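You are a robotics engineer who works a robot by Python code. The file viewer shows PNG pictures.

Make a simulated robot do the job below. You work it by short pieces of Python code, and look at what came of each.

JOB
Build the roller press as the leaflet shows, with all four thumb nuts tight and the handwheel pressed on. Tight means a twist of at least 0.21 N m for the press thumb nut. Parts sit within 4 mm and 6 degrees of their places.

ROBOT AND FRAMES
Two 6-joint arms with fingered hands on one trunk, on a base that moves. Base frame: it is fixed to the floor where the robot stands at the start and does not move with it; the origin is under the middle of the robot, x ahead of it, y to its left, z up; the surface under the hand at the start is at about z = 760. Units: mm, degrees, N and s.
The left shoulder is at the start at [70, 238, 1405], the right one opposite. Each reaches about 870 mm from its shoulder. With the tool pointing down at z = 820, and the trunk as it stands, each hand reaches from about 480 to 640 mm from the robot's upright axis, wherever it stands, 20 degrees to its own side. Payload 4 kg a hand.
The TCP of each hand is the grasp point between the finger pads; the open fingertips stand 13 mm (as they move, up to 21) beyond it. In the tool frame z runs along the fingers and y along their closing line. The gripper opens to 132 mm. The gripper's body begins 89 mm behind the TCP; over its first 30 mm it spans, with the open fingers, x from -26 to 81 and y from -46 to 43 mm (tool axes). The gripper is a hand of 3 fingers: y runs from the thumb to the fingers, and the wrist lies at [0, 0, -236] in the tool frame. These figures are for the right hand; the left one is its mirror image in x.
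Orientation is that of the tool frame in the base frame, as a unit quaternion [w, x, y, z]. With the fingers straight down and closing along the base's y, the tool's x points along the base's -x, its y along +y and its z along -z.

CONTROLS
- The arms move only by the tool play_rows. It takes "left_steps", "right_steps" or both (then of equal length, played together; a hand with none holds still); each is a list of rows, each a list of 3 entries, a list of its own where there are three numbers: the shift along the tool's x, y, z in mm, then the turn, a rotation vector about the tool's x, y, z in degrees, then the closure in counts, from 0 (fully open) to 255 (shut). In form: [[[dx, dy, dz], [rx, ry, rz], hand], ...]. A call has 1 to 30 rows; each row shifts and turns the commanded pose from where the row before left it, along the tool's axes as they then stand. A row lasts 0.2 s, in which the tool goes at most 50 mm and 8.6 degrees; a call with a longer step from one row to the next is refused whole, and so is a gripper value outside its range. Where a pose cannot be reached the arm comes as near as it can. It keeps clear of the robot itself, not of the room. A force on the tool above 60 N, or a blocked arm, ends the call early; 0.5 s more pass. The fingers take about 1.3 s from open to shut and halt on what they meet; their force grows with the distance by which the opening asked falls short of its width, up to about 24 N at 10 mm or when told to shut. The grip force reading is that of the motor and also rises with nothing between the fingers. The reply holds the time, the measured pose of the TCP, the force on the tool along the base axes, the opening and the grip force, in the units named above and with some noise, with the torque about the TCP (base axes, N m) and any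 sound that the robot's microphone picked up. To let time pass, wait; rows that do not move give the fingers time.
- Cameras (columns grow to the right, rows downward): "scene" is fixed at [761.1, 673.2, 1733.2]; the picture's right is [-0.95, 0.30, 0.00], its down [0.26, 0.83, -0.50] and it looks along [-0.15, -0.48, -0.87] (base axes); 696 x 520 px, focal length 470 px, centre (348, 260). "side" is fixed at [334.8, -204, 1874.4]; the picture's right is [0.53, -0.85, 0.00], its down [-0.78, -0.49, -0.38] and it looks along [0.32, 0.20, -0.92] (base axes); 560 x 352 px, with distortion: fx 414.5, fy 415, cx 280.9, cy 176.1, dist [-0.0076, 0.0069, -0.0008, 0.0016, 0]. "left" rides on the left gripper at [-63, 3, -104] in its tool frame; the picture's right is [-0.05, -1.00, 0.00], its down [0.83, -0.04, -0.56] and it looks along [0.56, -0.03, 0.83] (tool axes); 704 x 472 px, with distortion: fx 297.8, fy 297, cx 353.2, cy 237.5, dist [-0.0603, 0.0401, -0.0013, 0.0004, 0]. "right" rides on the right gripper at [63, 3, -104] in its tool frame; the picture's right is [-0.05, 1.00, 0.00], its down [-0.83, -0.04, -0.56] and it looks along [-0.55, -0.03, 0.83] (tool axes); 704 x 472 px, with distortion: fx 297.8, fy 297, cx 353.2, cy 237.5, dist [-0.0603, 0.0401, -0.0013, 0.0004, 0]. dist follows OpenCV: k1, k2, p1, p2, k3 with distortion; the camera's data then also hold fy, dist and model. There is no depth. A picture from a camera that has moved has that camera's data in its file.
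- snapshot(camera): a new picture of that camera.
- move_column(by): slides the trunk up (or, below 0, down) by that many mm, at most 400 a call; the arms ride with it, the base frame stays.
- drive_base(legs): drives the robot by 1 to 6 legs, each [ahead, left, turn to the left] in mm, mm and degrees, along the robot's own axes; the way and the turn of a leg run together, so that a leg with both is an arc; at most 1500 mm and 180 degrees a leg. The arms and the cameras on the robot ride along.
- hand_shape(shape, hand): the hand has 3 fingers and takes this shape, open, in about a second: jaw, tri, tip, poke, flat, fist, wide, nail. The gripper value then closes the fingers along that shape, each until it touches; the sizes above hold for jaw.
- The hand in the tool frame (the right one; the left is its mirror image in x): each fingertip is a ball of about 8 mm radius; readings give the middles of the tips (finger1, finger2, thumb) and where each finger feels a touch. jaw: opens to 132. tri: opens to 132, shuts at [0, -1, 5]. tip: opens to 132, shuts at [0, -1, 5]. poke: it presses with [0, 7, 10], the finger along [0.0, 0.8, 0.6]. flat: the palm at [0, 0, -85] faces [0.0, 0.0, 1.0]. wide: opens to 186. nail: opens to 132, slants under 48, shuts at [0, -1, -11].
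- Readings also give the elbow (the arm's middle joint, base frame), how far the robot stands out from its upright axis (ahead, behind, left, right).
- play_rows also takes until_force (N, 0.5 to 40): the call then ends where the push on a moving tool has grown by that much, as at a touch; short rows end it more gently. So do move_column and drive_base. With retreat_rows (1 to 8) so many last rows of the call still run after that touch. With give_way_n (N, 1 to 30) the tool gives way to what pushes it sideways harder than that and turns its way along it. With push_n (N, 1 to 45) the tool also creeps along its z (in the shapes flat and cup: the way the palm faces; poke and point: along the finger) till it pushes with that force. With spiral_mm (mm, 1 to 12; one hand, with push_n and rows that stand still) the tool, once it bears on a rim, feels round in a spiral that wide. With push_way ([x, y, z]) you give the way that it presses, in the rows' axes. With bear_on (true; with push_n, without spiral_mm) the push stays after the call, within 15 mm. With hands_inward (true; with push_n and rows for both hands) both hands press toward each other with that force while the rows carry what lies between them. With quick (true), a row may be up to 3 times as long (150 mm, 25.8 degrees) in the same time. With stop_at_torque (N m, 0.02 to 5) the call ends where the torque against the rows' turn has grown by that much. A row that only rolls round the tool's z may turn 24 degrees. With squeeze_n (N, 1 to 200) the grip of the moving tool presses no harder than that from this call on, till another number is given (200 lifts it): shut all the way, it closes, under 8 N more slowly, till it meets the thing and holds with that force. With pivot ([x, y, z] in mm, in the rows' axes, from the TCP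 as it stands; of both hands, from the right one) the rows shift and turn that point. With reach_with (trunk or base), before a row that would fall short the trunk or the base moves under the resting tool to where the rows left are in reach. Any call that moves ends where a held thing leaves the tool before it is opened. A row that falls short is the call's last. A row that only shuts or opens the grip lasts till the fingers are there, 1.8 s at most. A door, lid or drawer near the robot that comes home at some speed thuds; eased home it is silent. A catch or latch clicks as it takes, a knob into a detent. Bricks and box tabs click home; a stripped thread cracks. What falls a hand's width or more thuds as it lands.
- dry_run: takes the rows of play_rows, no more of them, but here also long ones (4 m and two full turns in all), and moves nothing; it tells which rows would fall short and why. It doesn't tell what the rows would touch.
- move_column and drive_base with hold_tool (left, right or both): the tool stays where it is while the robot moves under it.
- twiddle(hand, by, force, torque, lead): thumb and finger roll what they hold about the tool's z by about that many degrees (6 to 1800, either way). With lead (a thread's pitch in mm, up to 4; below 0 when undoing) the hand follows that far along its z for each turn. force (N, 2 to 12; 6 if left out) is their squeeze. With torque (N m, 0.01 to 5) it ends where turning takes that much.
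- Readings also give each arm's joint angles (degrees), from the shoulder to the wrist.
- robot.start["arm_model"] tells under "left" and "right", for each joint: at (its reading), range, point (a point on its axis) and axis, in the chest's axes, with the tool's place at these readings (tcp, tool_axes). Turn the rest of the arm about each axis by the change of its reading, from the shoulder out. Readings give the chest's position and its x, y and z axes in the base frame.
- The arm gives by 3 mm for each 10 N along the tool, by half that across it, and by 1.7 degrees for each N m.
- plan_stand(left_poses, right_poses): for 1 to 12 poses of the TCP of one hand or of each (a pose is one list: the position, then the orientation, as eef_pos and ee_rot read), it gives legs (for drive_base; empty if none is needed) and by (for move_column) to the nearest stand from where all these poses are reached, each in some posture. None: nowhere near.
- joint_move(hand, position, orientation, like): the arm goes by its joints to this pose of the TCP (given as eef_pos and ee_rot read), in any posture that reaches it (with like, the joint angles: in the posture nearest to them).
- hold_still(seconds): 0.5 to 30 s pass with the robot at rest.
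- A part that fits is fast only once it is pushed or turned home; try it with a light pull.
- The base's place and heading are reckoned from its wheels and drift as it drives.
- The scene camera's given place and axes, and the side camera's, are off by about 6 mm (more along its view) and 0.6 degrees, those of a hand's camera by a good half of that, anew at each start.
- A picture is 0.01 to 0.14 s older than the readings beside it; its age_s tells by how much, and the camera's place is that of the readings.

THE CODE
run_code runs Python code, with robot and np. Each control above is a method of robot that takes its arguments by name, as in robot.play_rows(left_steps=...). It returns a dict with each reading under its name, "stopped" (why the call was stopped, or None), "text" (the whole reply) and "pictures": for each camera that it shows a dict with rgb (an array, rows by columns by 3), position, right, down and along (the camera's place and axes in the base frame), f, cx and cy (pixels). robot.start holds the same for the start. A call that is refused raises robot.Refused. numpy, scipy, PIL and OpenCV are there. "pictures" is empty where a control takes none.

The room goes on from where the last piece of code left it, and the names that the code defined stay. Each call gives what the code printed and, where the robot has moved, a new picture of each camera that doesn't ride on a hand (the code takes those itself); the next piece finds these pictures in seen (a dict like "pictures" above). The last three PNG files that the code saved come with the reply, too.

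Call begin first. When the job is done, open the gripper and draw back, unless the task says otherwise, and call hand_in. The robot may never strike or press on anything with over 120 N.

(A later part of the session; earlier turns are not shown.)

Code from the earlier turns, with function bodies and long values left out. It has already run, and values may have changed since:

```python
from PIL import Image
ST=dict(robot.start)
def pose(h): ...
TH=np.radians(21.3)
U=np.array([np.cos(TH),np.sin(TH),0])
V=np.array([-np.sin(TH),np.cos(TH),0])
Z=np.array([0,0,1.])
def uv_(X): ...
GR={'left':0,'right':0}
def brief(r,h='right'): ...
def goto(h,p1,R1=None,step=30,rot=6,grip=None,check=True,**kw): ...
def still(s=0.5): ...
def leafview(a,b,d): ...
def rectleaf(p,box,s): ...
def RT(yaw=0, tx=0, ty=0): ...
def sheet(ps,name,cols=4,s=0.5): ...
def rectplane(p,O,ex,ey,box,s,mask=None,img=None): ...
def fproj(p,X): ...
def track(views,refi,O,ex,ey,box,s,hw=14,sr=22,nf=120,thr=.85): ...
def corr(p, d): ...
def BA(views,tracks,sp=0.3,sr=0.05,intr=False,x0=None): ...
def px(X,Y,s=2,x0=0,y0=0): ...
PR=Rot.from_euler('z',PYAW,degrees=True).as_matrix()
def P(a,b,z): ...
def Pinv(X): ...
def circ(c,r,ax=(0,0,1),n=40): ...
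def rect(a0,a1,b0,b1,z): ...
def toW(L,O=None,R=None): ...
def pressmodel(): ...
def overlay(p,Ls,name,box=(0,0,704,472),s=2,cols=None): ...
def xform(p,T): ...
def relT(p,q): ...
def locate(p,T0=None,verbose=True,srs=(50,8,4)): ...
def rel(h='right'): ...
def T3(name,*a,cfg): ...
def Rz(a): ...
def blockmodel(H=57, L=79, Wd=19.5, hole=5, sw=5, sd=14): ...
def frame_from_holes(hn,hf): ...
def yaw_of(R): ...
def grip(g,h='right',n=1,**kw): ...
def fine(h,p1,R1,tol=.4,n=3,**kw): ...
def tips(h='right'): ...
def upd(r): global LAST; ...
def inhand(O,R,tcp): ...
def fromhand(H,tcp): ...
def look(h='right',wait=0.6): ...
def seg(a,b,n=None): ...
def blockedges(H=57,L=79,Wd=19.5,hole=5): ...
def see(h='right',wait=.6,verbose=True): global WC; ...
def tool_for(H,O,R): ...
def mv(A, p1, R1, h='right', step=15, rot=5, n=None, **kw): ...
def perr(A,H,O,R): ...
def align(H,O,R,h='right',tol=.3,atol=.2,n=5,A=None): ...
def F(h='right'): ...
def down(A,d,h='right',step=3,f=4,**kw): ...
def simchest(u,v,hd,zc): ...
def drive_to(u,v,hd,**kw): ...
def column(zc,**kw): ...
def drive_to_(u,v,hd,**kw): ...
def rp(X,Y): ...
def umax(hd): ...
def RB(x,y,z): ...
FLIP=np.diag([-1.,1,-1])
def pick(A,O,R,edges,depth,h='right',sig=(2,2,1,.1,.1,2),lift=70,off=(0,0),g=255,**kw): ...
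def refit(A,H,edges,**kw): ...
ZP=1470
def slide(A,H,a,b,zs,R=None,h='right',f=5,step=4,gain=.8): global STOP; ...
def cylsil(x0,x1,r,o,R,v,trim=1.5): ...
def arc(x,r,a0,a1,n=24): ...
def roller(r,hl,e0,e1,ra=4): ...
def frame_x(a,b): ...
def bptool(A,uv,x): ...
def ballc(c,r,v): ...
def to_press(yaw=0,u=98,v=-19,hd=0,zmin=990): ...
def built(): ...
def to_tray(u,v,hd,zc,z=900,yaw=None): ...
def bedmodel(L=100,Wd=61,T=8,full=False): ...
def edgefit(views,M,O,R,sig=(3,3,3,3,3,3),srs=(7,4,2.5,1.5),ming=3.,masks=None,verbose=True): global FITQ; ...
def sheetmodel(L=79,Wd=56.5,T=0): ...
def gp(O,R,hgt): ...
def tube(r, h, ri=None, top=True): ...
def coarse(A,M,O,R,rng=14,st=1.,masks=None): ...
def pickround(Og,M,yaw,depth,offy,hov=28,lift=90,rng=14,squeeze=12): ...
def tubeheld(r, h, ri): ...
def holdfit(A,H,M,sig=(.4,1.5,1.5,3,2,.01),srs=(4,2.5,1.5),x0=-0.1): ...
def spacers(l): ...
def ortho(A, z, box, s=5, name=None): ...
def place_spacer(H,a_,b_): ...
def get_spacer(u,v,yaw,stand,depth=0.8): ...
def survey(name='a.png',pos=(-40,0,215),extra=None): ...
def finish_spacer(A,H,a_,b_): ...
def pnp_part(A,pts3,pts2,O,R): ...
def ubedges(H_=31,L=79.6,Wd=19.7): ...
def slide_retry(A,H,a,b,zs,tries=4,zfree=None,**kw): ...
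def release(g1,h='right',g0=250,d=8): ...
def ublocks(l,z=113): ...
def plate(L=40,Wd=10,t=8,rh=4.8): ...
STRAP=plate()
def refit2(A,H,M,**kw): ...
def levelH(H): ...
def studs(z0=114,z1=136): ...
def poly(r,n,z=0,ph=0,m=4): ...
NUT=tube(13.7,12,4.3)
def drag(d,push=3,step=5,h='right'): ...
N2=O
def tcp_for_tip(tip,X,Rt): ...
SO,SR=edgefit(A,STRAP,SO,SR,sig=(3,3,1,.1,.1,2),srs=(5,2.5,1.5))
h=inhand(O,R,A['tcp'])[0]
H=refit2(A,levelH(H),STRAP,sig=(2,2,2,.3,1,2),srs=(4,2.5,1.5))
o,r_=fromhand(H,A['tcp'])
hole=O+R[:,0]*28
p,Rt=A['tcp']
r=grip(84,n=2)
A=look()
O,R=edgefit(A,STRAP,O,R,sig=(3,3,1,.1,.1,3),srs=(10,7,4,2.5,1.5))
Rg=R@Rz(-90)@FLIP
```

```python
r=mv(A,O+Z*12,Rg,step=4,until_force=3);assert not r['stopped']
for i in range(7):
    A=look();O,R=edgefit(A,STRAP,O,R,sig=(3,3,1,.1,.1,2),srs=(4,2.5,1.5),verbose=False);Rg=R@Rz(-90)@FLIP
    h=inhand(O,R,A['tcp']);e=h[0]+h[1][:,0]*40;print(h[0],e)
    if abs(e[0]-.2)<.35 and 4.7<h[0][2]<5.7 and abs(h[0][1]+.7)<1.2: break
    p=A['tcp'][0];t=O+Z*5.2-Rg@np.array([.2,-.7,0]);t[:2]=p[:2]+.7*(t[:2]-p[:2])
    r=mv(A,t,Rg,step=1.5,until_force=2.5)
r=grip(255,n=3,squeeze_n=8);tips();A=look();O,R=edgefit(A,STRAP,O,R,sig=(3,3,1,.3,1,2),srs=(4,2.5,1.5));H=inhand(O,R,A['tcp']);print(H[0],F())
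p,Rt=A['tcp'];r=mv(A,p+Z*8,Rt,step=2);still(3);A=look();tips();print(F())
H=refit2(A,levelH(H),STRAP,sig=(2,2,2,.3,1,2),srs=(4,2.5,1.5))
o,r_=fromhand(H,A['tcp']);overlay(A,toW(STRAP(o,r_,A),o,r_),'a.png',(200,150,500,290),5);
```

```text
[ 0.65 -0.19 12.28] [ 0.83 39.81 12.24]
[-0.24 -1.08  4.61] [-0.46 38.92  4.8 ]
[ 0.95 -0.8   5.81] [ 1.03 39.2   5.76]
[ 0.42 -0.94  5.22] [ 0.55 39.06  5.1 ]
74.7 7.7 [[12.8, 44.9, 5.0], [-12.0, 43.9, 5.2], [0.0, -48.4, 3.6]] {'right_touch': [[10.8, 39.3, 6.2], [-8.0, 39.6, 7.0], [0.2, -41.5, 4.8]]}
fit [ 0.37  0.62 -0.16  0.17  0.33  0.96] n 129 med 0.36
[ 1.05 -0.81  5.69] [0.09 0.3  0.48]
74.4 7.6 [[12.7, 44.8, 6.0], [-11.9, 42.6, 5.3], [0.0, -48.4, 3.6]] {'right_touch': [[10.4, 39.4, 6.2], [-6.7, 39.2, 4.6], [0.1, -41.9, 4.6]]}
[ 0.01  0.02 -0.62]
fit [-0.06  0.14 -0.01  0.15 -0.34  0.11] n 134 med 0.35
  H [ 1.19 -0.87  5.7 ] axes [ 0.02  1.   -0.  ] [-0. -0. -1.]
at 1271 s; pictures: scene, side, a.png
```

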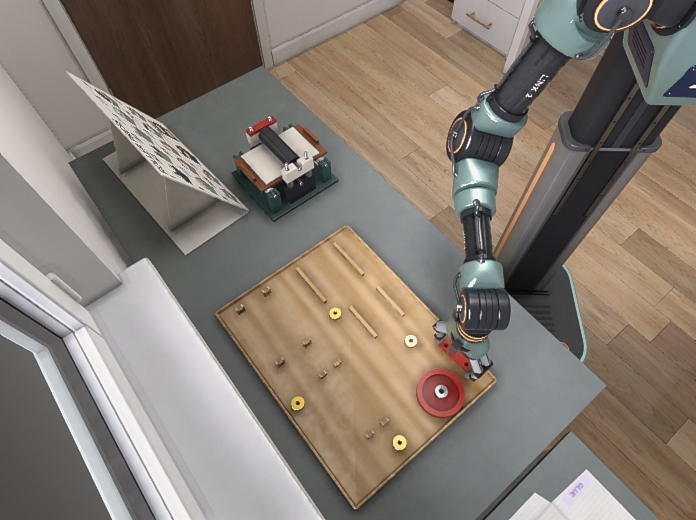

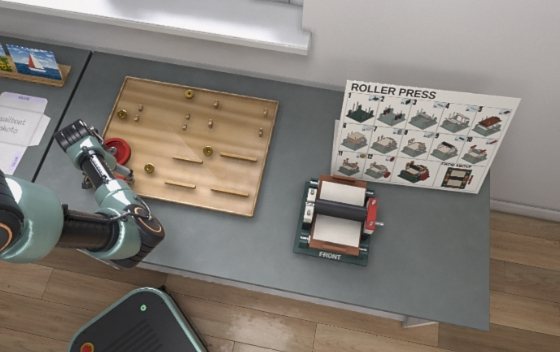

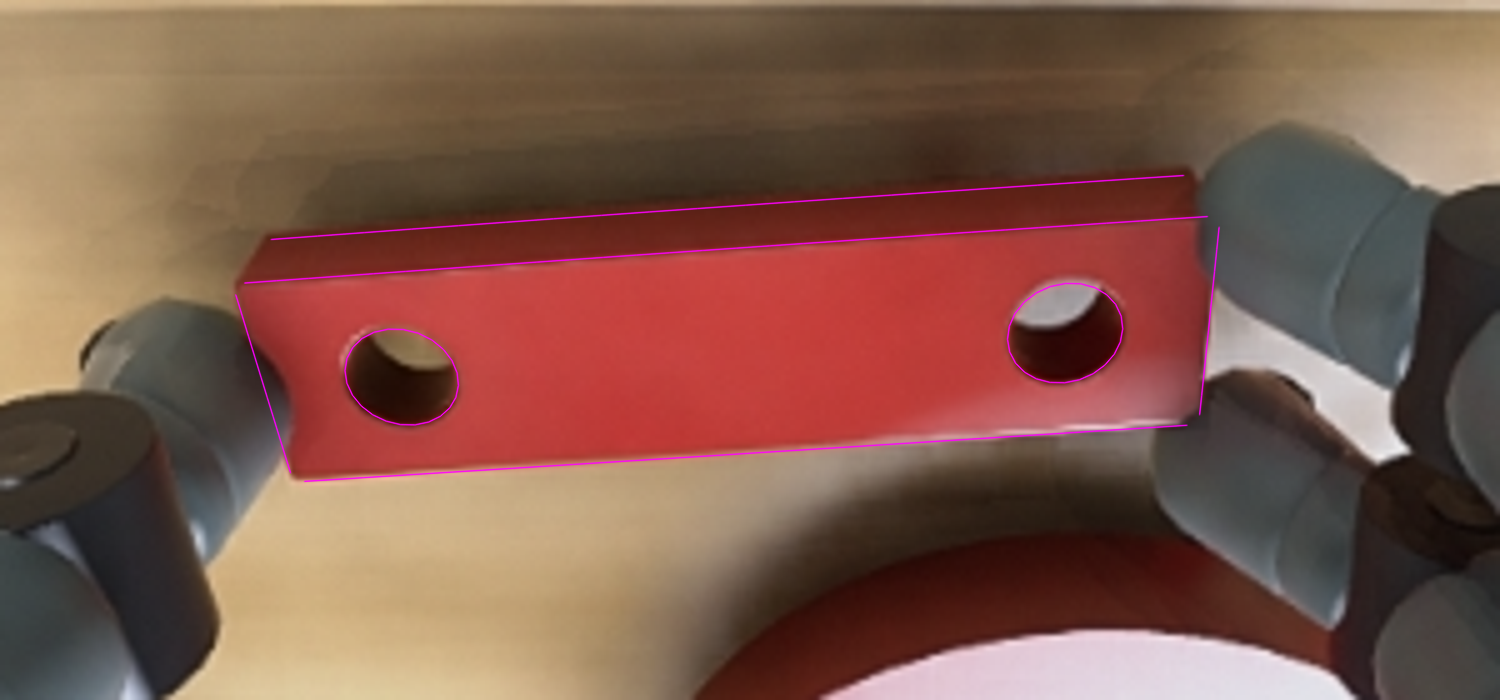

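```python
H0=H
still(8);A=look();tips();H=refit2(A,H,STRAP,sig=(2,2,2,.3,1,2),srs=(4,2.5,1.5))
assert np.abs(H[0]-H0[0]).max()<.5 and FITQ[0]>110
p,Rt=pose('right');r=goto('right',p+Z*120,Rt,step=20)
to_press(yaw=-90)
column(1450);tips()
r=goto('right',*tool_for(H,P(0,77,175),PR),step=20);A=see();H=refit2(A,H,STRAP,sig=(2,2,2,.3,1,2),srs=(4,2.5,1.5));print(perr(A,H,P(0,77,175),PR))
o,r_=fromhand(H,A['tcp']);overlay(A,toW(STRAP(o,r_,A),o,r_)+studs(),'a.png',(0,0,704,472),2);print(ST['right_joint angles'])
```

```text
74.4 8.1 [[12.7, 44.8, 6.0], [-11.9, 42.6, 5.3], [0.0, -48.4, 3.6]] {'right_touch': [[11.6, 39.2, 6.3], [-6.7, 38.5, 5.0], [-0.1, -40.1, 5.2]]}
fit [-0.03 -0.01 -0.02  0.13 -0.15  0.1 ] n 135 med 0.31
  H [ 1.19 -0.9   5.72] axes [ 0.02  1.   -0.01] [-0.01 -0.01 -1.  ]
base [ 95.69 -12.51   0.  ] -1.8 None
t=1289.4 stop=None p=[ 673.9 -185.1  990.3] uvz=[ 560.63 -417.25  990.3 ] F=[0.1, 0.6, -0.8] T=[-0.05, 0.03, 0.01] w=74.2 g=8.3
   right_touch [[9.6, 39.0, 5.3], [-7.2, 39.1, 6.2], [0.5, -41.2, 5.3]]
[12.4, 24.4, 0.0, 89.1, 23.9, -101.4, -0.8]
74.2 8.1 [[11.8, 43.8, 5.9], [-11.9, 42.6, 5.3], [0.0, -48.4, 3.6]] {'right_touch': [[11.3, 39.1, 7.0], [-6.4, 38.0, 6.3], [0.3, -41.5, 5.0]]}
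locate n 28 med 0.07 shift at tcp [ 3.55  0.86 -1.33] rot [-0.09 -0.03  0.67]
fit [ 0.12  0.21  0.03  0.07 -0.03  0.3 ] n 141 med 0.23
  H [ 1.4  -0.79  5.69] axes [ 0.03  1.   -0.01] [-0.01 -0.01 -1.  ]
(array([ 1.15,  2.43, -0.02]), array([-0.19, -0.18,  1.13]))
[15.0, 7.2, 0.0, 87.8, 6.7, -102.9, -1.7]
at 1293 s; pictures: scene, side, a.png
```

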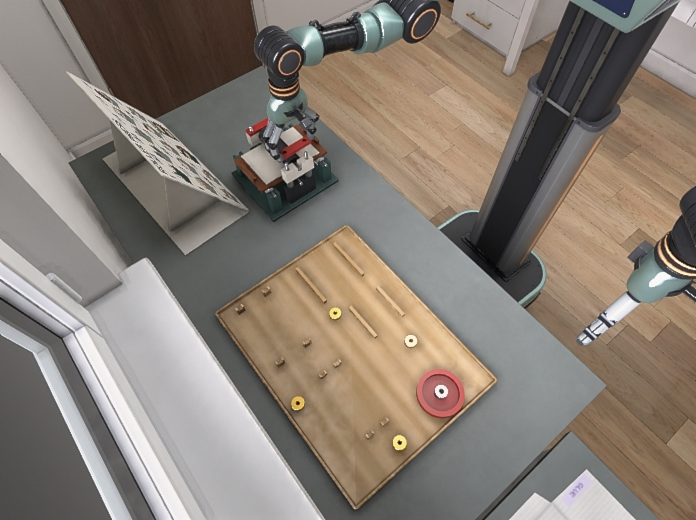

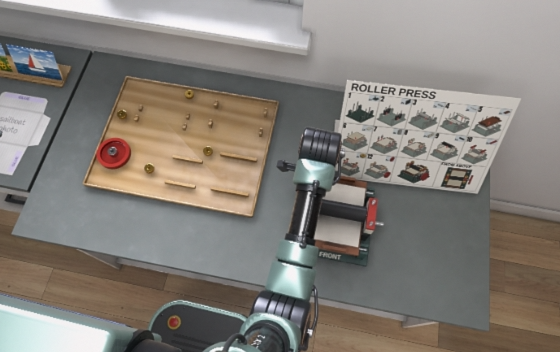

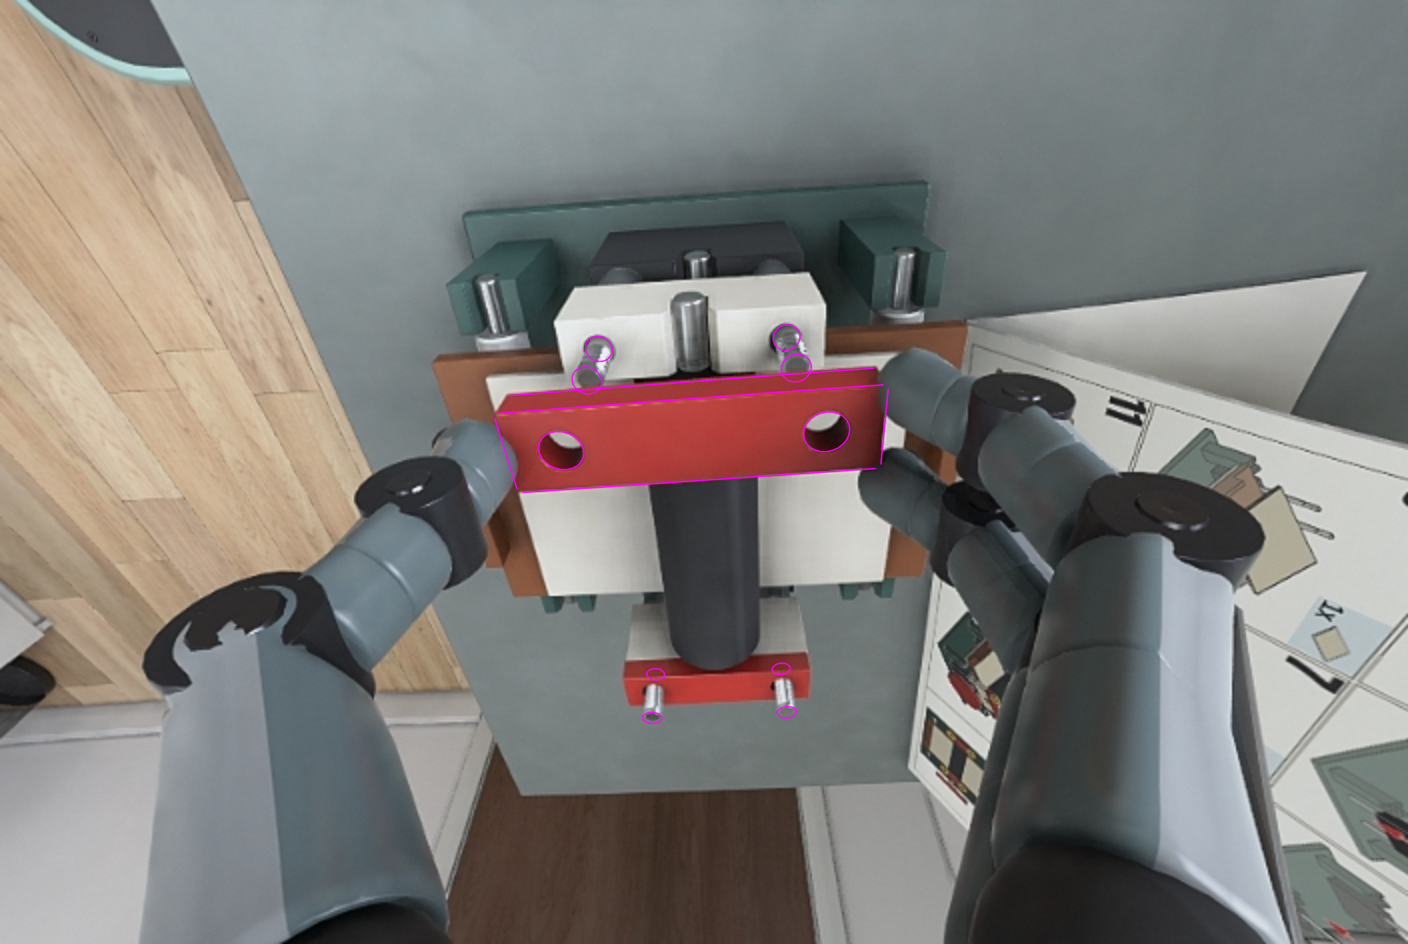

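```python
A=align(H,P(0,77,151),PR,A=A,n=3,tol=.5,atol=.35)
H=refit2(A,H,STRAP,sig=(2,2,2,.3,1,2),srs=(4,2.5,1.5))
A,ok=slide_retry(A,H,0,77,[146,141,137,131,126],f=2.5,step=1.5);print(ok)
if ok: A=slide(A,H,0,77,[119.5],f=2.5,step=1.2)
H=refit2(A,H,STRAP,sig=(2,2,2,.3,1,2),srs=(4,2.5,1.5))
o,r_=fromhand(H,A['tcp']);print(Pinv(o));overlay(A,toW(STRAP(o,r_,A),o,r_)+studs(),'a.png',(200,130,500,290),5);tips()
```

```text
err [ 1.15  2.43 23.98] [-0.19 -0.18  1.13]
  err [-0.18  0.36 -0.51] [ 0.14 -0.01  0.  ]
fit [ 0.   -0.   -0.    0.05 -0.1   0.08] n 137 med 0.25
  H [ 1.4  -0.79  5.69] axes [ 0.03  1.   -0.01] [-0.01 -0.01 -1.  ]
z 146  F [ 0.53 -0.09 -0.22] err [-0.09 -0.26 -0.3 ] [ 0.17 -0.09  0.06]
z 141  F [-0.1   0.1  -0.67] err [0.64 0.19 0.29] [ 0.19 -0.09  0.07]
z 137  F [-0.17 -0.69 -0.28] err [0.18 0.44 0.38] [-0.08  0.18 -0.15]
z 131  F [ 0.16 -0.28 -0.63] err [-0.27 -0.83 -1.13] [-0.12  0.12 -0.2 ]
z 126  F [ 0.35 -0.14 -0.5 ] err [ 0.07  0.   -0.08] [-0.08  0.15 -0.19]
True
z 119.5 STOP [ 0.17 -0.39  1.1 ] F [ 0.06 -0.24  0.24] err [-0.44 -0.3   2.79] [ 0.25 -0.1   0.28]
fit [-0.07  0.01 -0.24  0.04 -0.1   0.25] n 129 med 0.29
  H [ 1.4  -0.85  5.93] axes [ 0.04  1.   -0.01] [-0.01 -0.01 -1.  ]
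[ -0.51  76.71 122.05]
74.1 7.7 [[11.8, 43.8, 5.9], [-12.0, 42.2, 6.7], [0.0, -48.4, 3.6]] {'right_touch': [[10.8, 39.2, 6.3], [-7.0, 39.3, 5.5], [0.1, -41.8, 5.4]]}
at 1306 s; pictures: scene, side, a.png
```

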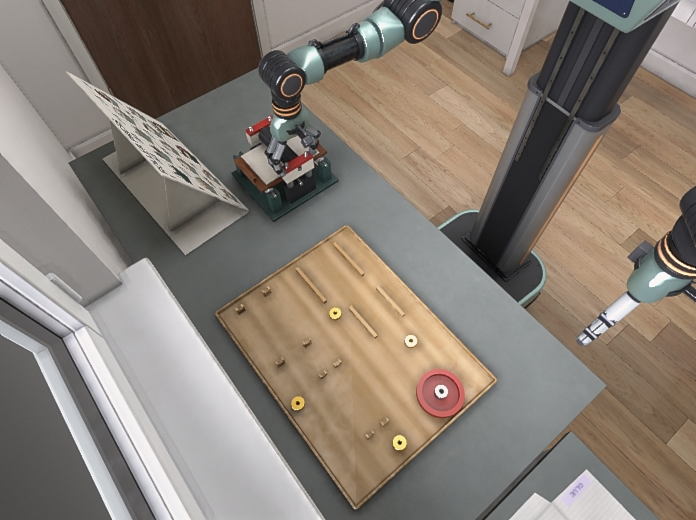

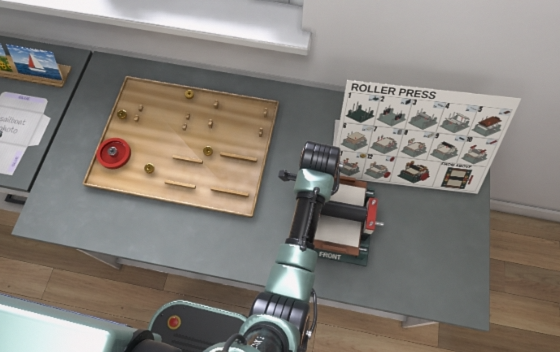

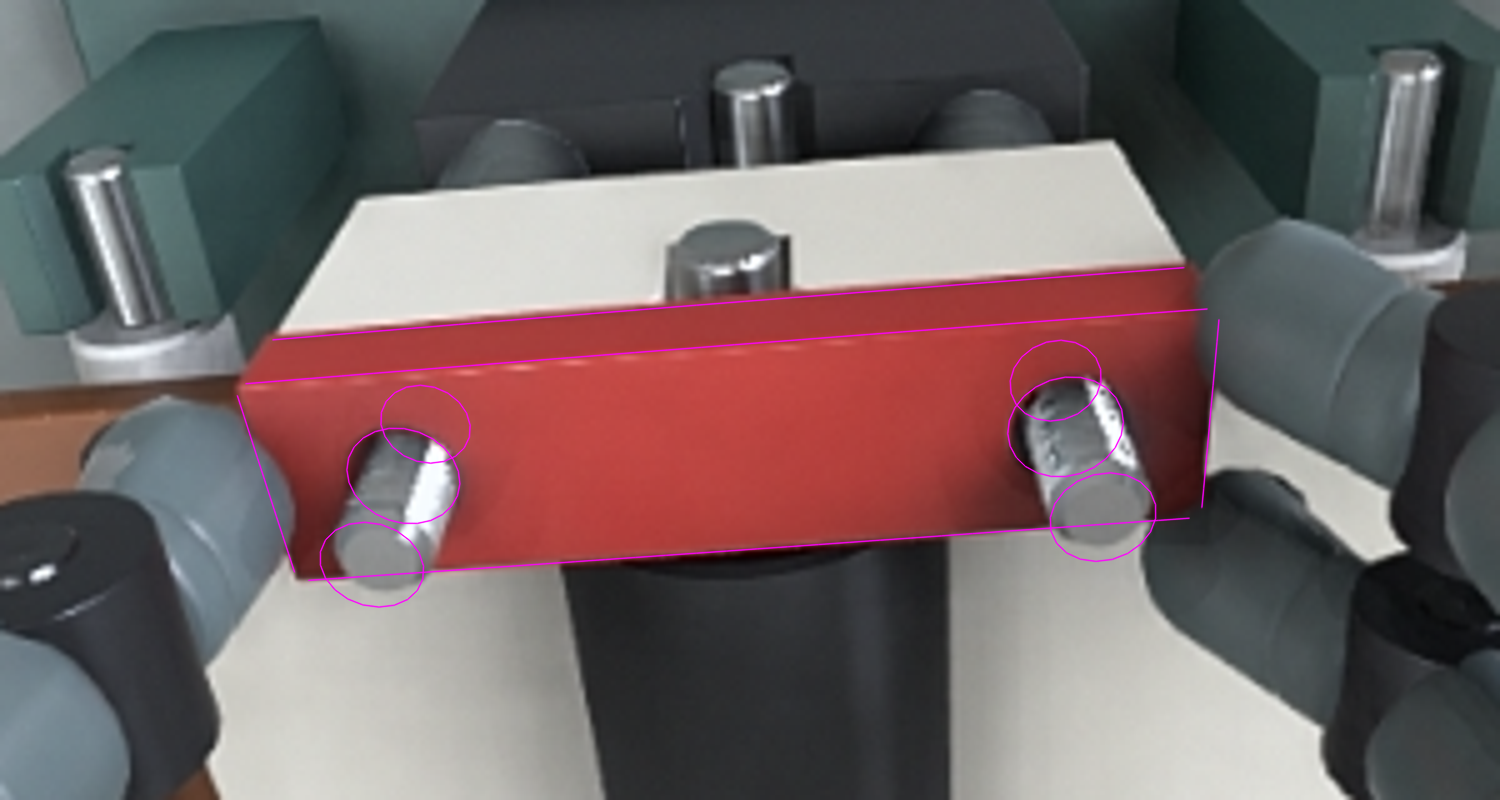

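```python
r=release(80,g0=140);tips()
A=see();p,Rt=A['tcp'];r=mv(A,p+Z*20,Rt,step=5,until_force=4);brief(r)
r=mv(A,p+Z*20,Rt,step=15);r=grip(0,n=2)
SV2=[]
column(ZP,hold_tool='right')
for pos,yaw in(((0,77,165),-90),((0,-77,165),-90),((-10,-77,165),0),((-10,77,165),0),((-40,0,215),0)):
    r=goto('right',P(*pos),RT(yaw),rot=8);SV2.append(see())
ims=[]
for A in SV2[:4]:
    c=Pinv(A['tcp'][0]);b=77*np.sign(c[1])
    for a in(28,-28):
        q=fproj(A,P(a,b,132)[None])[0].astype(int)
        ims.append(overlay(A,[circ(P(a,b,135),3.6,n=20)],None,(q[0]-20,q[1]-20,q[0]+20,q[1]+20),9))
Image.fromarray(np.vstack([np.hstack(ims[:4]),np.hstack(ims[4:])])).save('b.png')
A=survey()
```

```text
90.1 0.1 [[11.9, 53.4, 6.4], [-11.8, 52.8, 6.2], [-0.1, -54.7, 5.0]] {}
locate n 12 med 0.07 shift at tcp [ 3.22  2.63 -0.84] rot [-0.14 -0.05  0.59]
t=1311.4 stop=None p=[658.5 -84.2 923.1] uvz=[ 582.93 -317.65  923.1 ] F=[-0.6, 0.5, -0.2] T=[0.0, 0.0, 0.03] w=90.1 g=0.0
locate n 35 med 0.07 shift at tcp [4.47 2.35 0.41] rot [-0.03 -0.04  0.61]
locate n 37 med 0.07 shift at tcp [ 4.85  2.1  -1.16] rot [-0.05 -0.27  0.64]
locate n 83 med 0.05 shift at tcp [5.6  1.89 0.01] rot [0.01 0.06 0.63]
locate n 56 med 0.05 shift at tcp [ 4.43  2.42 -0.78] rot [0.05 0.01 0.58]
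locate n 108 med 0.05 shift at tcp [ 4.73  0.67 -1.58] rot [-0.01 -0.05  0.6 ]
locate n 110 med 0.05 shift at tcp [4.94 2.56 0.34] rot [0.03 0.03 0.58]
bed [ 0.35 -0.25 75.26] 0.37 (157, 0.28947611399554085)
sheet [ 0.13 -2.43 79.  ] -0.08 (179, 0.23030560405764805)
at 1328 s; pictures: scene, side, b.png, a.png
```

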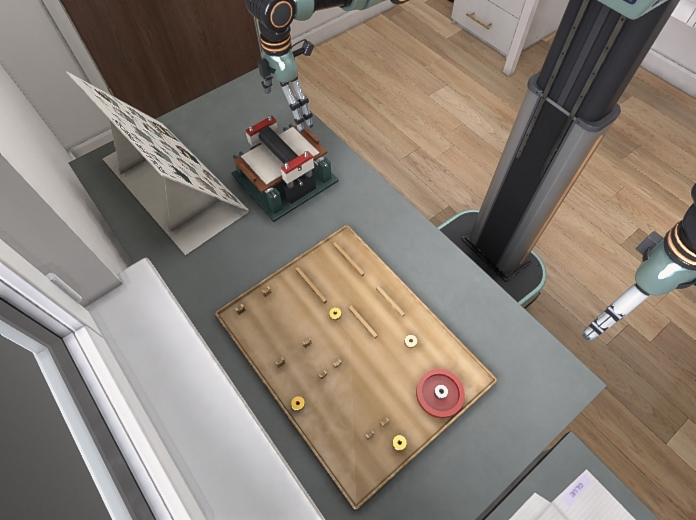

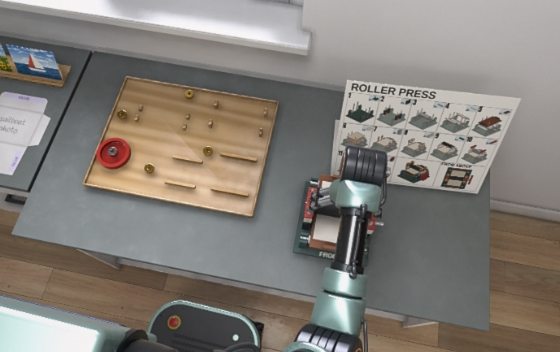

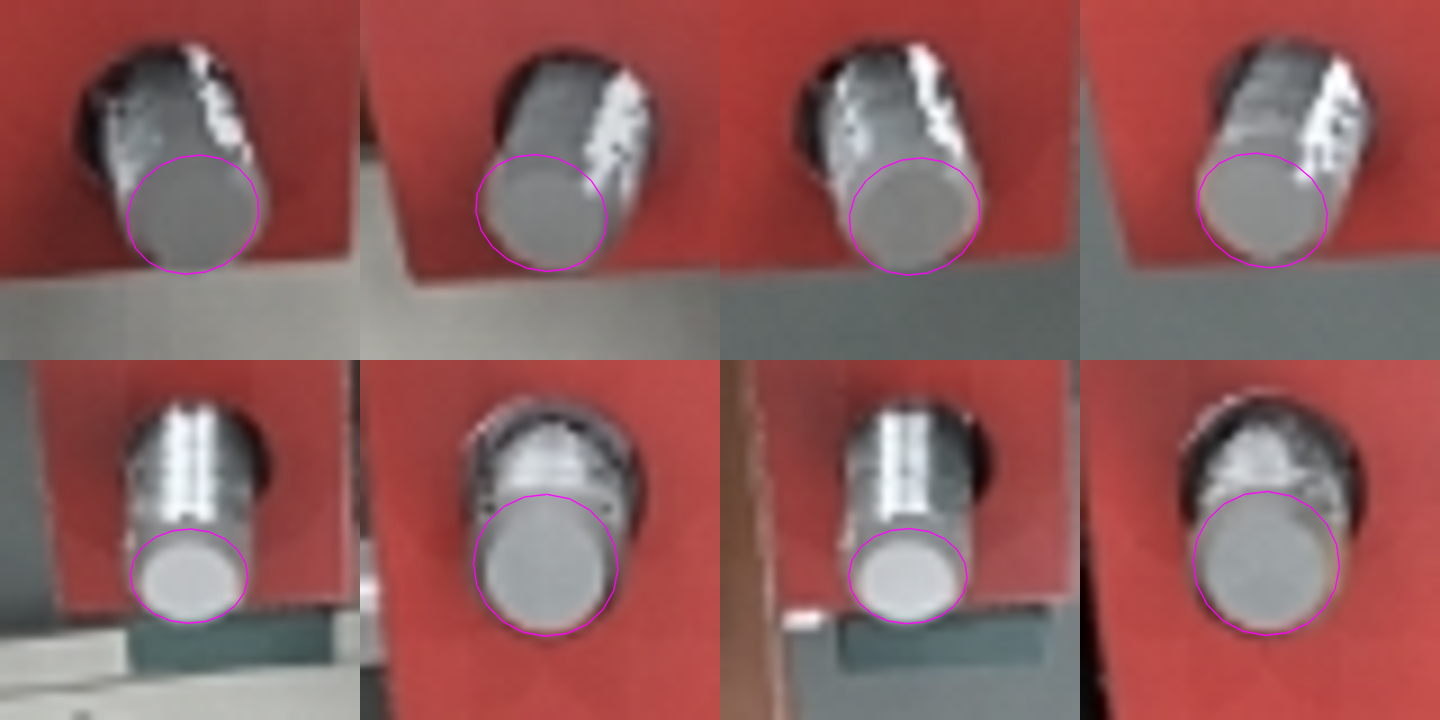

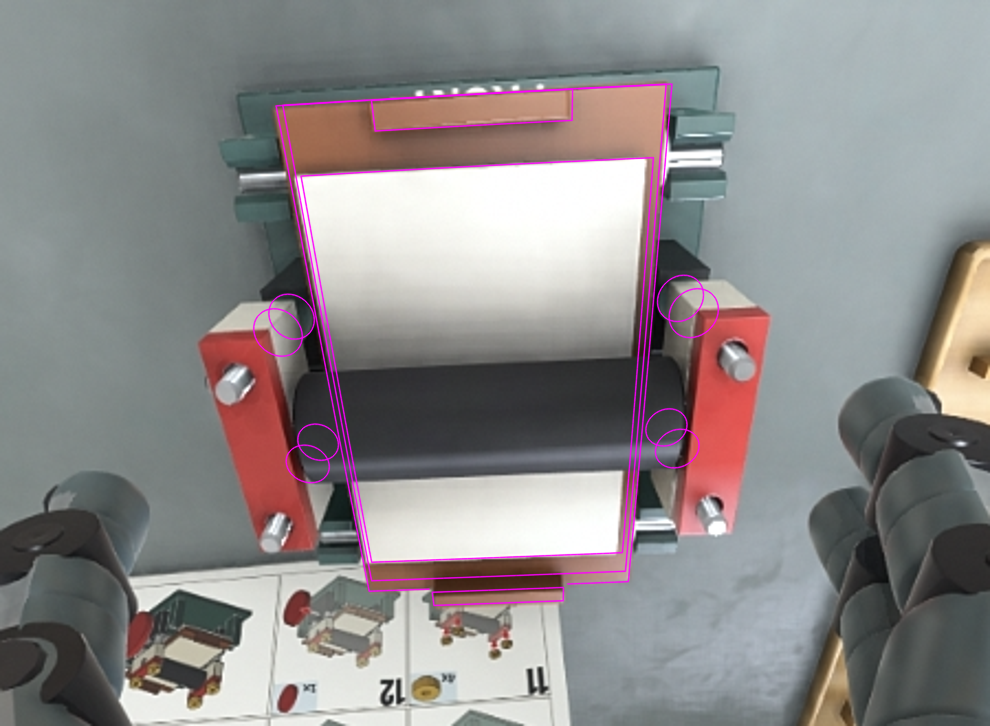

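```python
r=upd(robot.hand_shape(shape='tip',hand='right'));GR['right']=0;print(r['text'][:600]);tips()
ims=[]
for g in(185,225,255):
    r=grip(g,n=3);tips();A=look();ims.append(overlay(A,[],None,(200,130,500,380),2))
Image.fromarray(np.hstack(ims)).save('a.png')
r=release(185)
```

```text
t: 1329.1
left_eef_pos: [294.2, 520.2, 1111.4]
left_ee_rot: [0.004, 0.816, -0.578, -0.002]
left_wrist_force: [-0.5, -0.8, -0.1]
left_ft_torque: [0.01, -0.01, -0.03]
left_width: 131.8
left_grip_force: 0.1
left_shape: jaw
left_fingertips: [[-12.2, 74.0, 5.5], [12.0, 74.2, 4.8], [0.2, -74.5, 3.8]]
left_joint angles: [-26.1, 95.0, 0.0, 124.1, 78.8, -66.2, -142.3]
left_elbow: [14.4, 580.0, 1484.6]
right_eef_pos: [649.9, -167.9, 989.2]
right_ee_rot: [0.003, -0.187, 0.982, -0.002]
right_wrist_force: [1.3, 0.3, -0.6]
right_ft_torque: [-0.01, 0.02, 0.0]
right_width: 130.5
right_grip_force: 0.1
right_sh
130.5 0.1 [[11.8, 74.2, 4.9], [-11.8, 73.8, 4.5], [0.1, -75.6, 4.1]] {}
35.7 0.1 [[12.2, 26.4, 5.8], [-11.5, 26.2, 4.4], [-0.3, -27.3, 4.2]] {}
15.9 0.0 [[12.5, 15.9, 5.6], [-11.4, 15.2, 5.2], [0.8, -15.8, 3.7]] {}
0.2 8.2 [[12.0, 4.0, 4.3], [-11.8, 4.3, 4.3], [-0.4, -3.4, 3.0]] {}
at 1341 s; pictures: scene, side, a.png
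```

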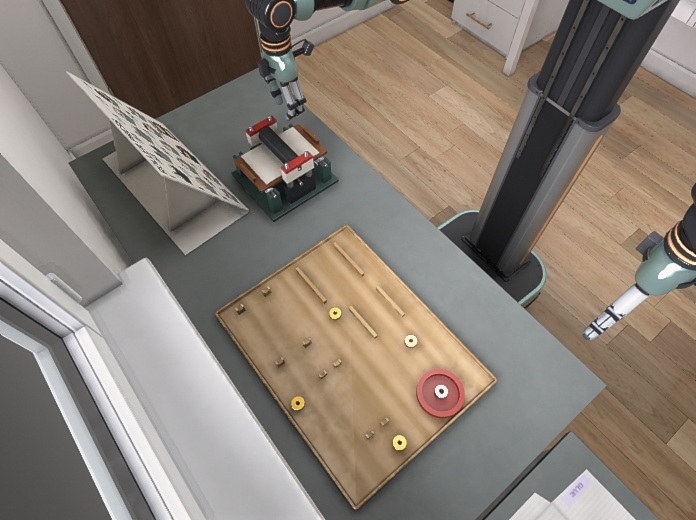

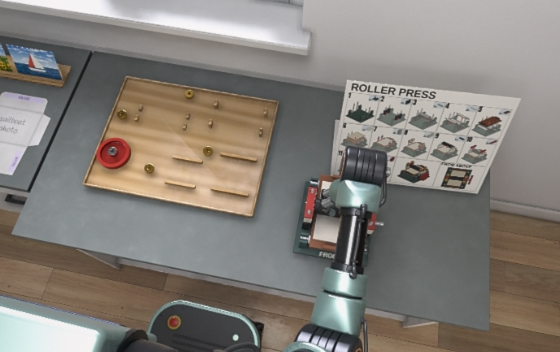

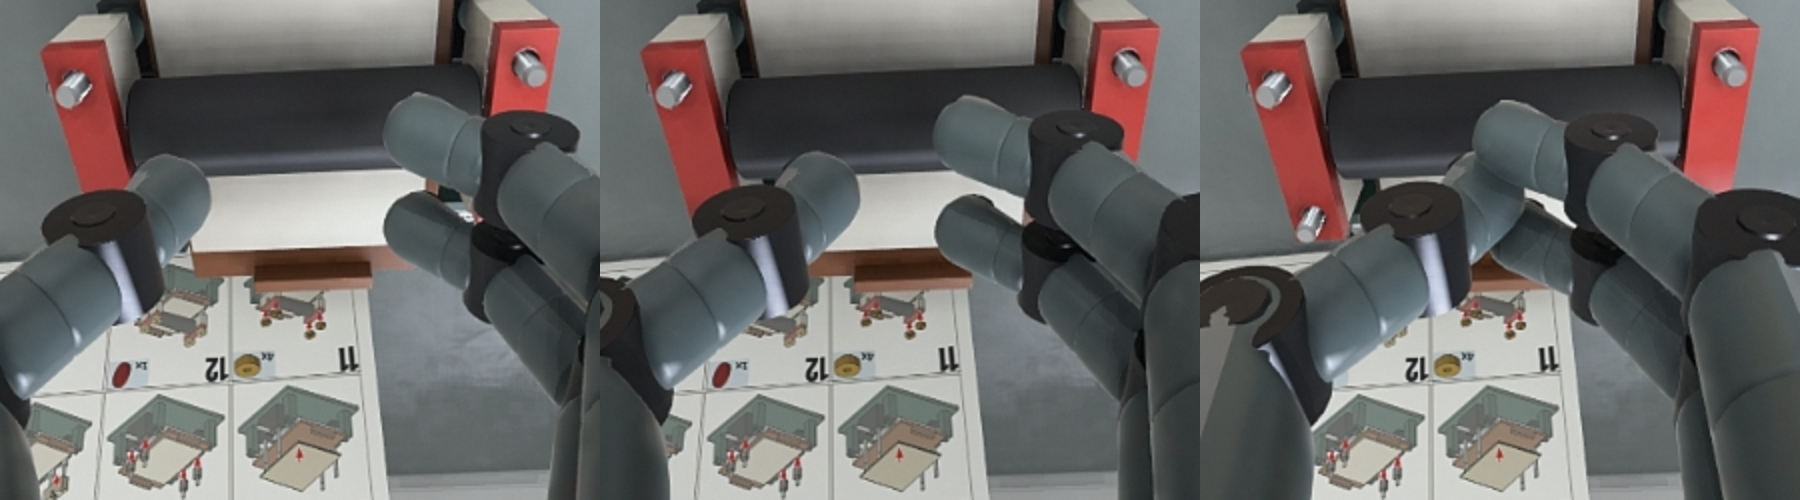

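```python
to_tray(90,80,48,1400,z=900,yaw=0)
r=goto('right',N2+Z*30,RT(0),rot=8);A=look();NR0=Rz(np.degrees(TH))
O=coarse(A,NUT,N2,NR0,14);O,_=edgefit(A,NUT,O,NR0,sig=(2,2,.3,.01,.01,.01),srs=(4,2.5,1.5));print(uv_(O))
r=grip(100,n=2)
NV=[]
for d,Rt in(((0,0,14),RT(0)),((25,0,22),RT(0)),((-35,0,22),RT(0))):
    r=goto('right',O+U*d[0]+V*d[1]+Z*d[2],Rt,step=15);NV.append(look())
ims=[]
for A in NV:
    q=fproj(A,(O-Z*3)[None])[0].astype(int);ims.append(overlay(A,[],None,(q[0]-50,q[1]-50,q[0]+50,q[1]+50),6))
Image.fromarray(np.hstack(ims)).save('a.png')
```

```text
base [91.21 75.64  0.  ] 48.1 None
t=1348.3 stop=None p=[578.2 422.9 920.6] uvz=[692.32 183.98 920.6 ] F=[-0.5, -0.1, -0.1] T=[0.01, -0.04, 0.01] w=34.5 g=0.2
[12.9, 23.6, 0.0, 88.5, 23.6, -101.3, -42.8]
coarse [0. 0. 0.]
fit [-0.27  0.4  -0.01 -0.   -0.   -0.  ] n 102 med 0.27
[634.17 161.05 780.51]
at 1357 s; pictures: scene, side, a.png
```

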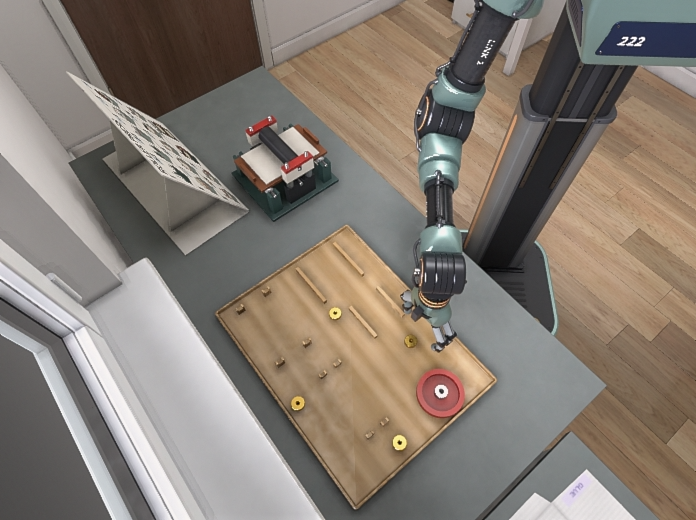

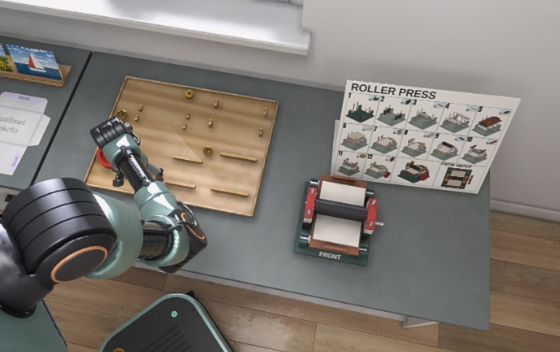

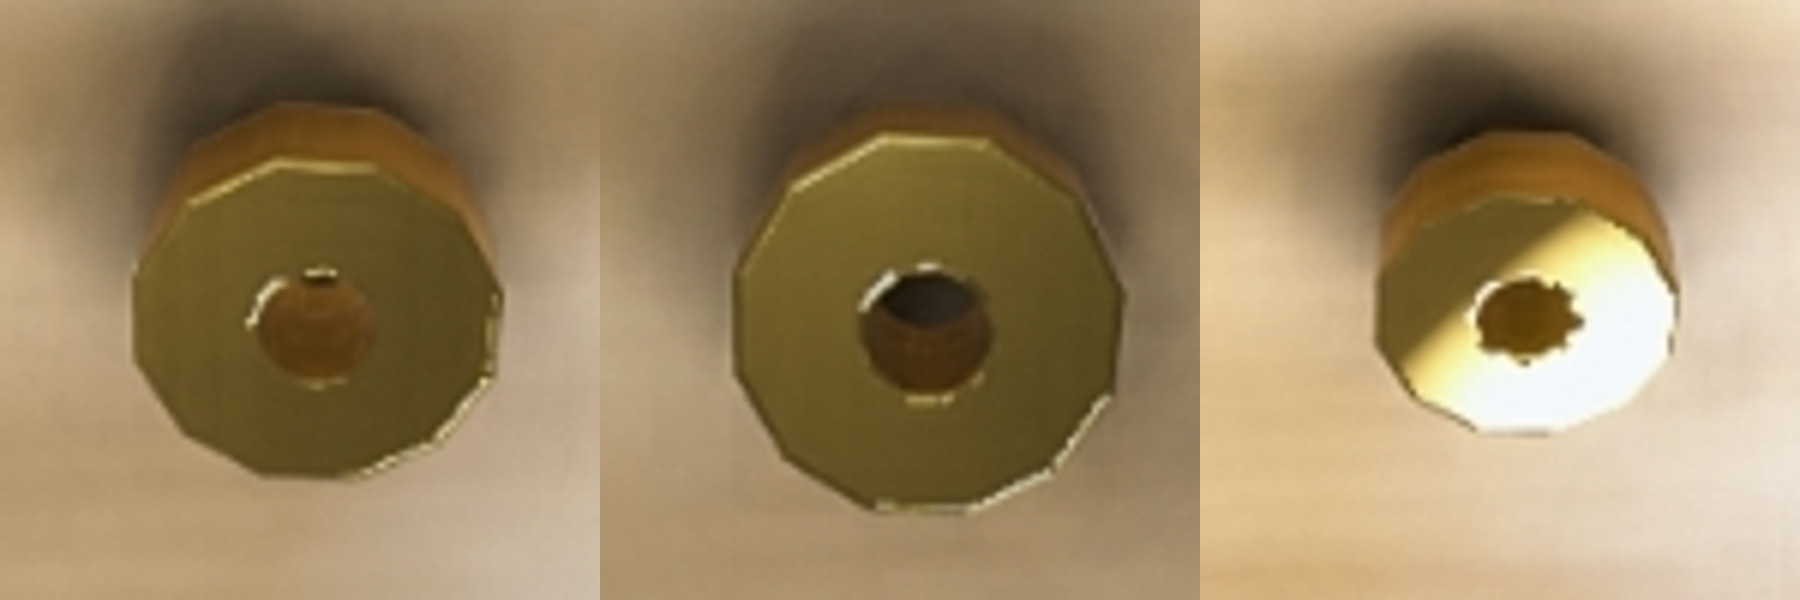

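```python
def nutmodel(Rc=14,h=12,ri=4.4,hide=None):
    def M(o,R,v):
        c=R.T@(v['position']-o);top=poly(Rc,12,0,15,6);bot=poly(Rc,12,-h,15,5);L=[]
        for i in range(12):
            n=np.array([np.cos(np.radians(30+30*i)),np.sin(np.radians(30+30*i)),0]);f=n@c-Rc*.966
            if f<-5: L.append(top[i])
            else:
                t=top[i].copy();t[:,:2]*=(Rc-.4)/Rc;L.append(t)
            if f>12: L.append(bot[i])
        L.append(circ((0,0,0),ri,n=20))
        return L
    return M
def phase(A,M,O,R,sig=(1,1,.3,.01,.01,8)):
    best=None
    for a in(0,10,20):
        o,r_=edgefit(A,M,O,R@Rz(a),sig=sig,srs=(2.5,1.5),verbose=False);s=FITQ[1]/max(FITQ[0],1)**.5
        if best is None or s<best[0]: best=(s,o,r_,FITQ)
    return best[1],best[2]
for Rc,h in((14,12),(13.8,12),(14,11)):
    M=nutmodel(Rc,h);ims=[]
    for A in NV:
        o,_=edgefit(A,NUT,O,NR0,sig=(2,2,.3,.01,.01,.01),srs=(4,2.5,1.5),verbose=False)
        o,r_=phase(A,M,o,NR0);o,r_=edgefit(A,M,o,r_,sig=(3,3,5,.01,.01,5),srs=(2.5,1.5,1.5),verbose=False);print(Rc,h,uv_(o),yaw_of(r_),FITQ)
        q=fproj(A,(O-Z*3)[None])[0].astype(int);ims.append(overlay(A,toW(M(o,r_,A),o,r_),None,(q[0]-50,q[1]-50,q[0]+50,q[1]+50),6))
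    if (Rc,h)==(14,12): Image.fromarray(np.hstack(ims)).save('a.png')
```

```text
14 12 [633.04 161.91 782.35] 22.446573664493553 (90, 0.24122706759244122)
14 12 [634.94 162.3  781.12] 22.243995826647403 (90, 0.30097670978527497)
14 12 [636.27 162.74 777.26] -4.397740205412745 (114, 0.34958051299586246)
13.8 12 [635.04 161.61 779.67] 21.63557852293052 (94, 0.29788276649647516)
13.8 12 [634.41 162.3  782.55] 22.284663459828433 (91, 0.280855456781533)
13.8 12 [635.16 162.83 778.67] -4.556104463517212 (111, 0.27798975909622187)
14 11 [634.4  161.84 780.46] 18.781086498852265 (101, 0.3945058744608032)
14 11 [635.07 162.26 780.74] 22.167764329961148 (97, 0.36643364966411507)
14 11 [635.13 162.62 778.69] -5.393332469956755 (114, 0.256031685675196)
at 1357 s; pictures: a.png
```

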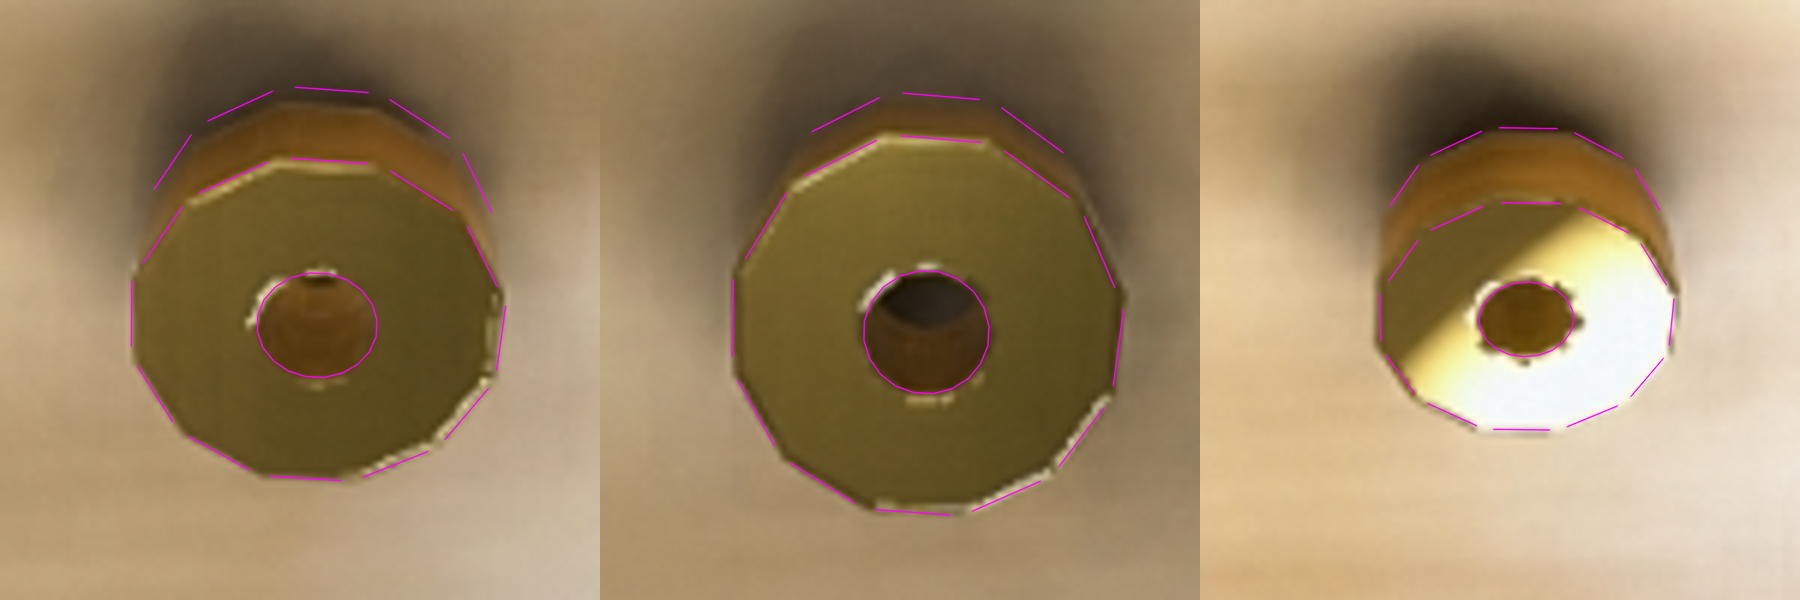

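```python
def nutmodel(Rc=14,h=11,ri=4.5,bottom=True):
    def M(o,R,v):
        c=R.T@(v['position']-o);top=poly(Rc,12,0,15,6);bot=poly(Rc-.4,12,-h,15,4);L=[]
        for i in range(12):
            n=np.array([np.cos(np.radians(30+30*i)),np.sin(np.radians(30+30*i)),0]);f=n@c-Rc*.966
            if f<-5: L.append(top[i])
            else:
                t=top[i].copy();t[:,:2]*=(Rc-.3)/Rc;L.append(t)
            if f>25 and bottom: L.append(bot[i])
        L.append(circ((0,0,0),ri,n=20))
        return L
    return M
NM=nutmodel();NZ=779.8
def fitnut(A,O,R,zs=.2,ph=True,srs=(4,2.5,1.5)):
    o,_=edgefit(A,NUT,O,R,sig=(2,2,zs,.01,.01,.01),srs=srs,verbose=False)
    if ph: o,R=phase(A,NM,o,R,sig=(1,1,zs,.01,.01,8))
    return edgefit(A,NM,o,R,sig=(1,1,zs,.01,.01,4),srs=(2.5,1.5),verbose=False)
def nutpic(A,O,R,s=6,w=55):
    q=fproj(A,(O-Z*3)[None])[0].astype(int);return overlay(A,toW(NM(O,R,A),O,R),None,(q[0]-w,q[1]-w,q[0]+w,q[1]+w),s)
def picknut(Og,yaw=0,squeeze=10,rng=14):
    Og=np.array(Og);Og[2]=NZ;R=Rz(np.degrees(TH)+yaw)
    r=grip(170,n=2)
    r=goto('right',Og+Z*30,R@FLIP,rot=8);assert not r['stopped']
    A=look();O=coarse(A,NUT,Og,R,rng);O,R=fitnut(A,O,R);print(uv_(O),FITQ);assert FITQ[1]<.6
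    y=(yaw_of(R)-yaw+15)%30-15+yaw;R=Rz(np.degrees(TH)+y);Rg=R@FLIP
    r=mv(A,O-R[:,1]*1.5+Z*17,Rg,step=6);A=look();O[2]=NZ;O,R=fitnut(A,O,R,ph=False,srs=(5,3,1.5));Rg=R@FLIP
    r=mv(A,O-R[:,1]*1.5+Z*2.7,Rg,step=3,until_force=2.5);print(r['stopped'])
    A=look();O[2]=NZ;O,R=fitnut(A,O,R,ph=False,srs=(5,3,1.5));h=inhand(O,R,A['tcp'])[0];print('before',h,FITQ);a=nutpic(A,O,R)
    if abs(h[0])>1 or h[2]>3.4:
        r=mv(A,O-R[:,1]*1.5+Z*2.7,R@FLIP,step=1.5,until_force=2.5);A=look();O[2]=NZ;O,R=fitnut(A,O,R,ph=False);print('before',inhand(O,R,A['tcp'])[0])
    r=grip(255,n=3,squeeze_n=squeeze);tips();A=look();H=inhand(O,R,A['tcp'])
    p,Rt=A['tcp'];r=mv(A,p+Z*7,Rt,step=2.5);still(1);A=look();tips();print(F())
    H=(np.array([0,1.3,H[0][2]]),H[1]);H=refit2(A,H,NM,sig=(.4,1.5,.6,.5,.5,4),srs=(4,2.5,1.5),ming=2)
    b=nutpic(A,*fromhand(H,A['tcp']));Image.fromarray(np.hstack([a,b])).save('a.png')
    return A,H
A,H=picknut(O)
```

```text
coarse [0.73 1.86 0.  ]
[635.11 162.84 779.88] (102, 0.47974431409041934)
None
before [-0.29  0.97  2.62] (96, 0.3643644172216757)
20.9 5.7 [[12.1, 17.7, 5.0], [-11.6, 15.4, 5.2], [-0.5, -20.5, 3.9]] {'right_touch': [[6.8, 12.0, 5.5], [-7.1, 11.0, 4.6], [1.2, -12.7, 3.6]]}
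20.3 6.8 [[12.4, 17.2, 4.9], [-11.6, 15.4, 5.2], [-0.5, -20.5, 3.9]] {'right_touch': [[7.2, 11.8, 5.8], [-8.2, 9.9, 5.3], [1.4, -12.9, 3.8]]}
[ 0.18 -0.29 -0.18]
fit [-0.06 -0.89  0.7  -0.05 -0.33 -2.24] n 90 med 0.32
  H [0.06 0.41 1.82] axes [-1.   -0.04 -0.  ] [ 0.  0. -1.]
at 1369 s; pictures: scene, side, a.png
```

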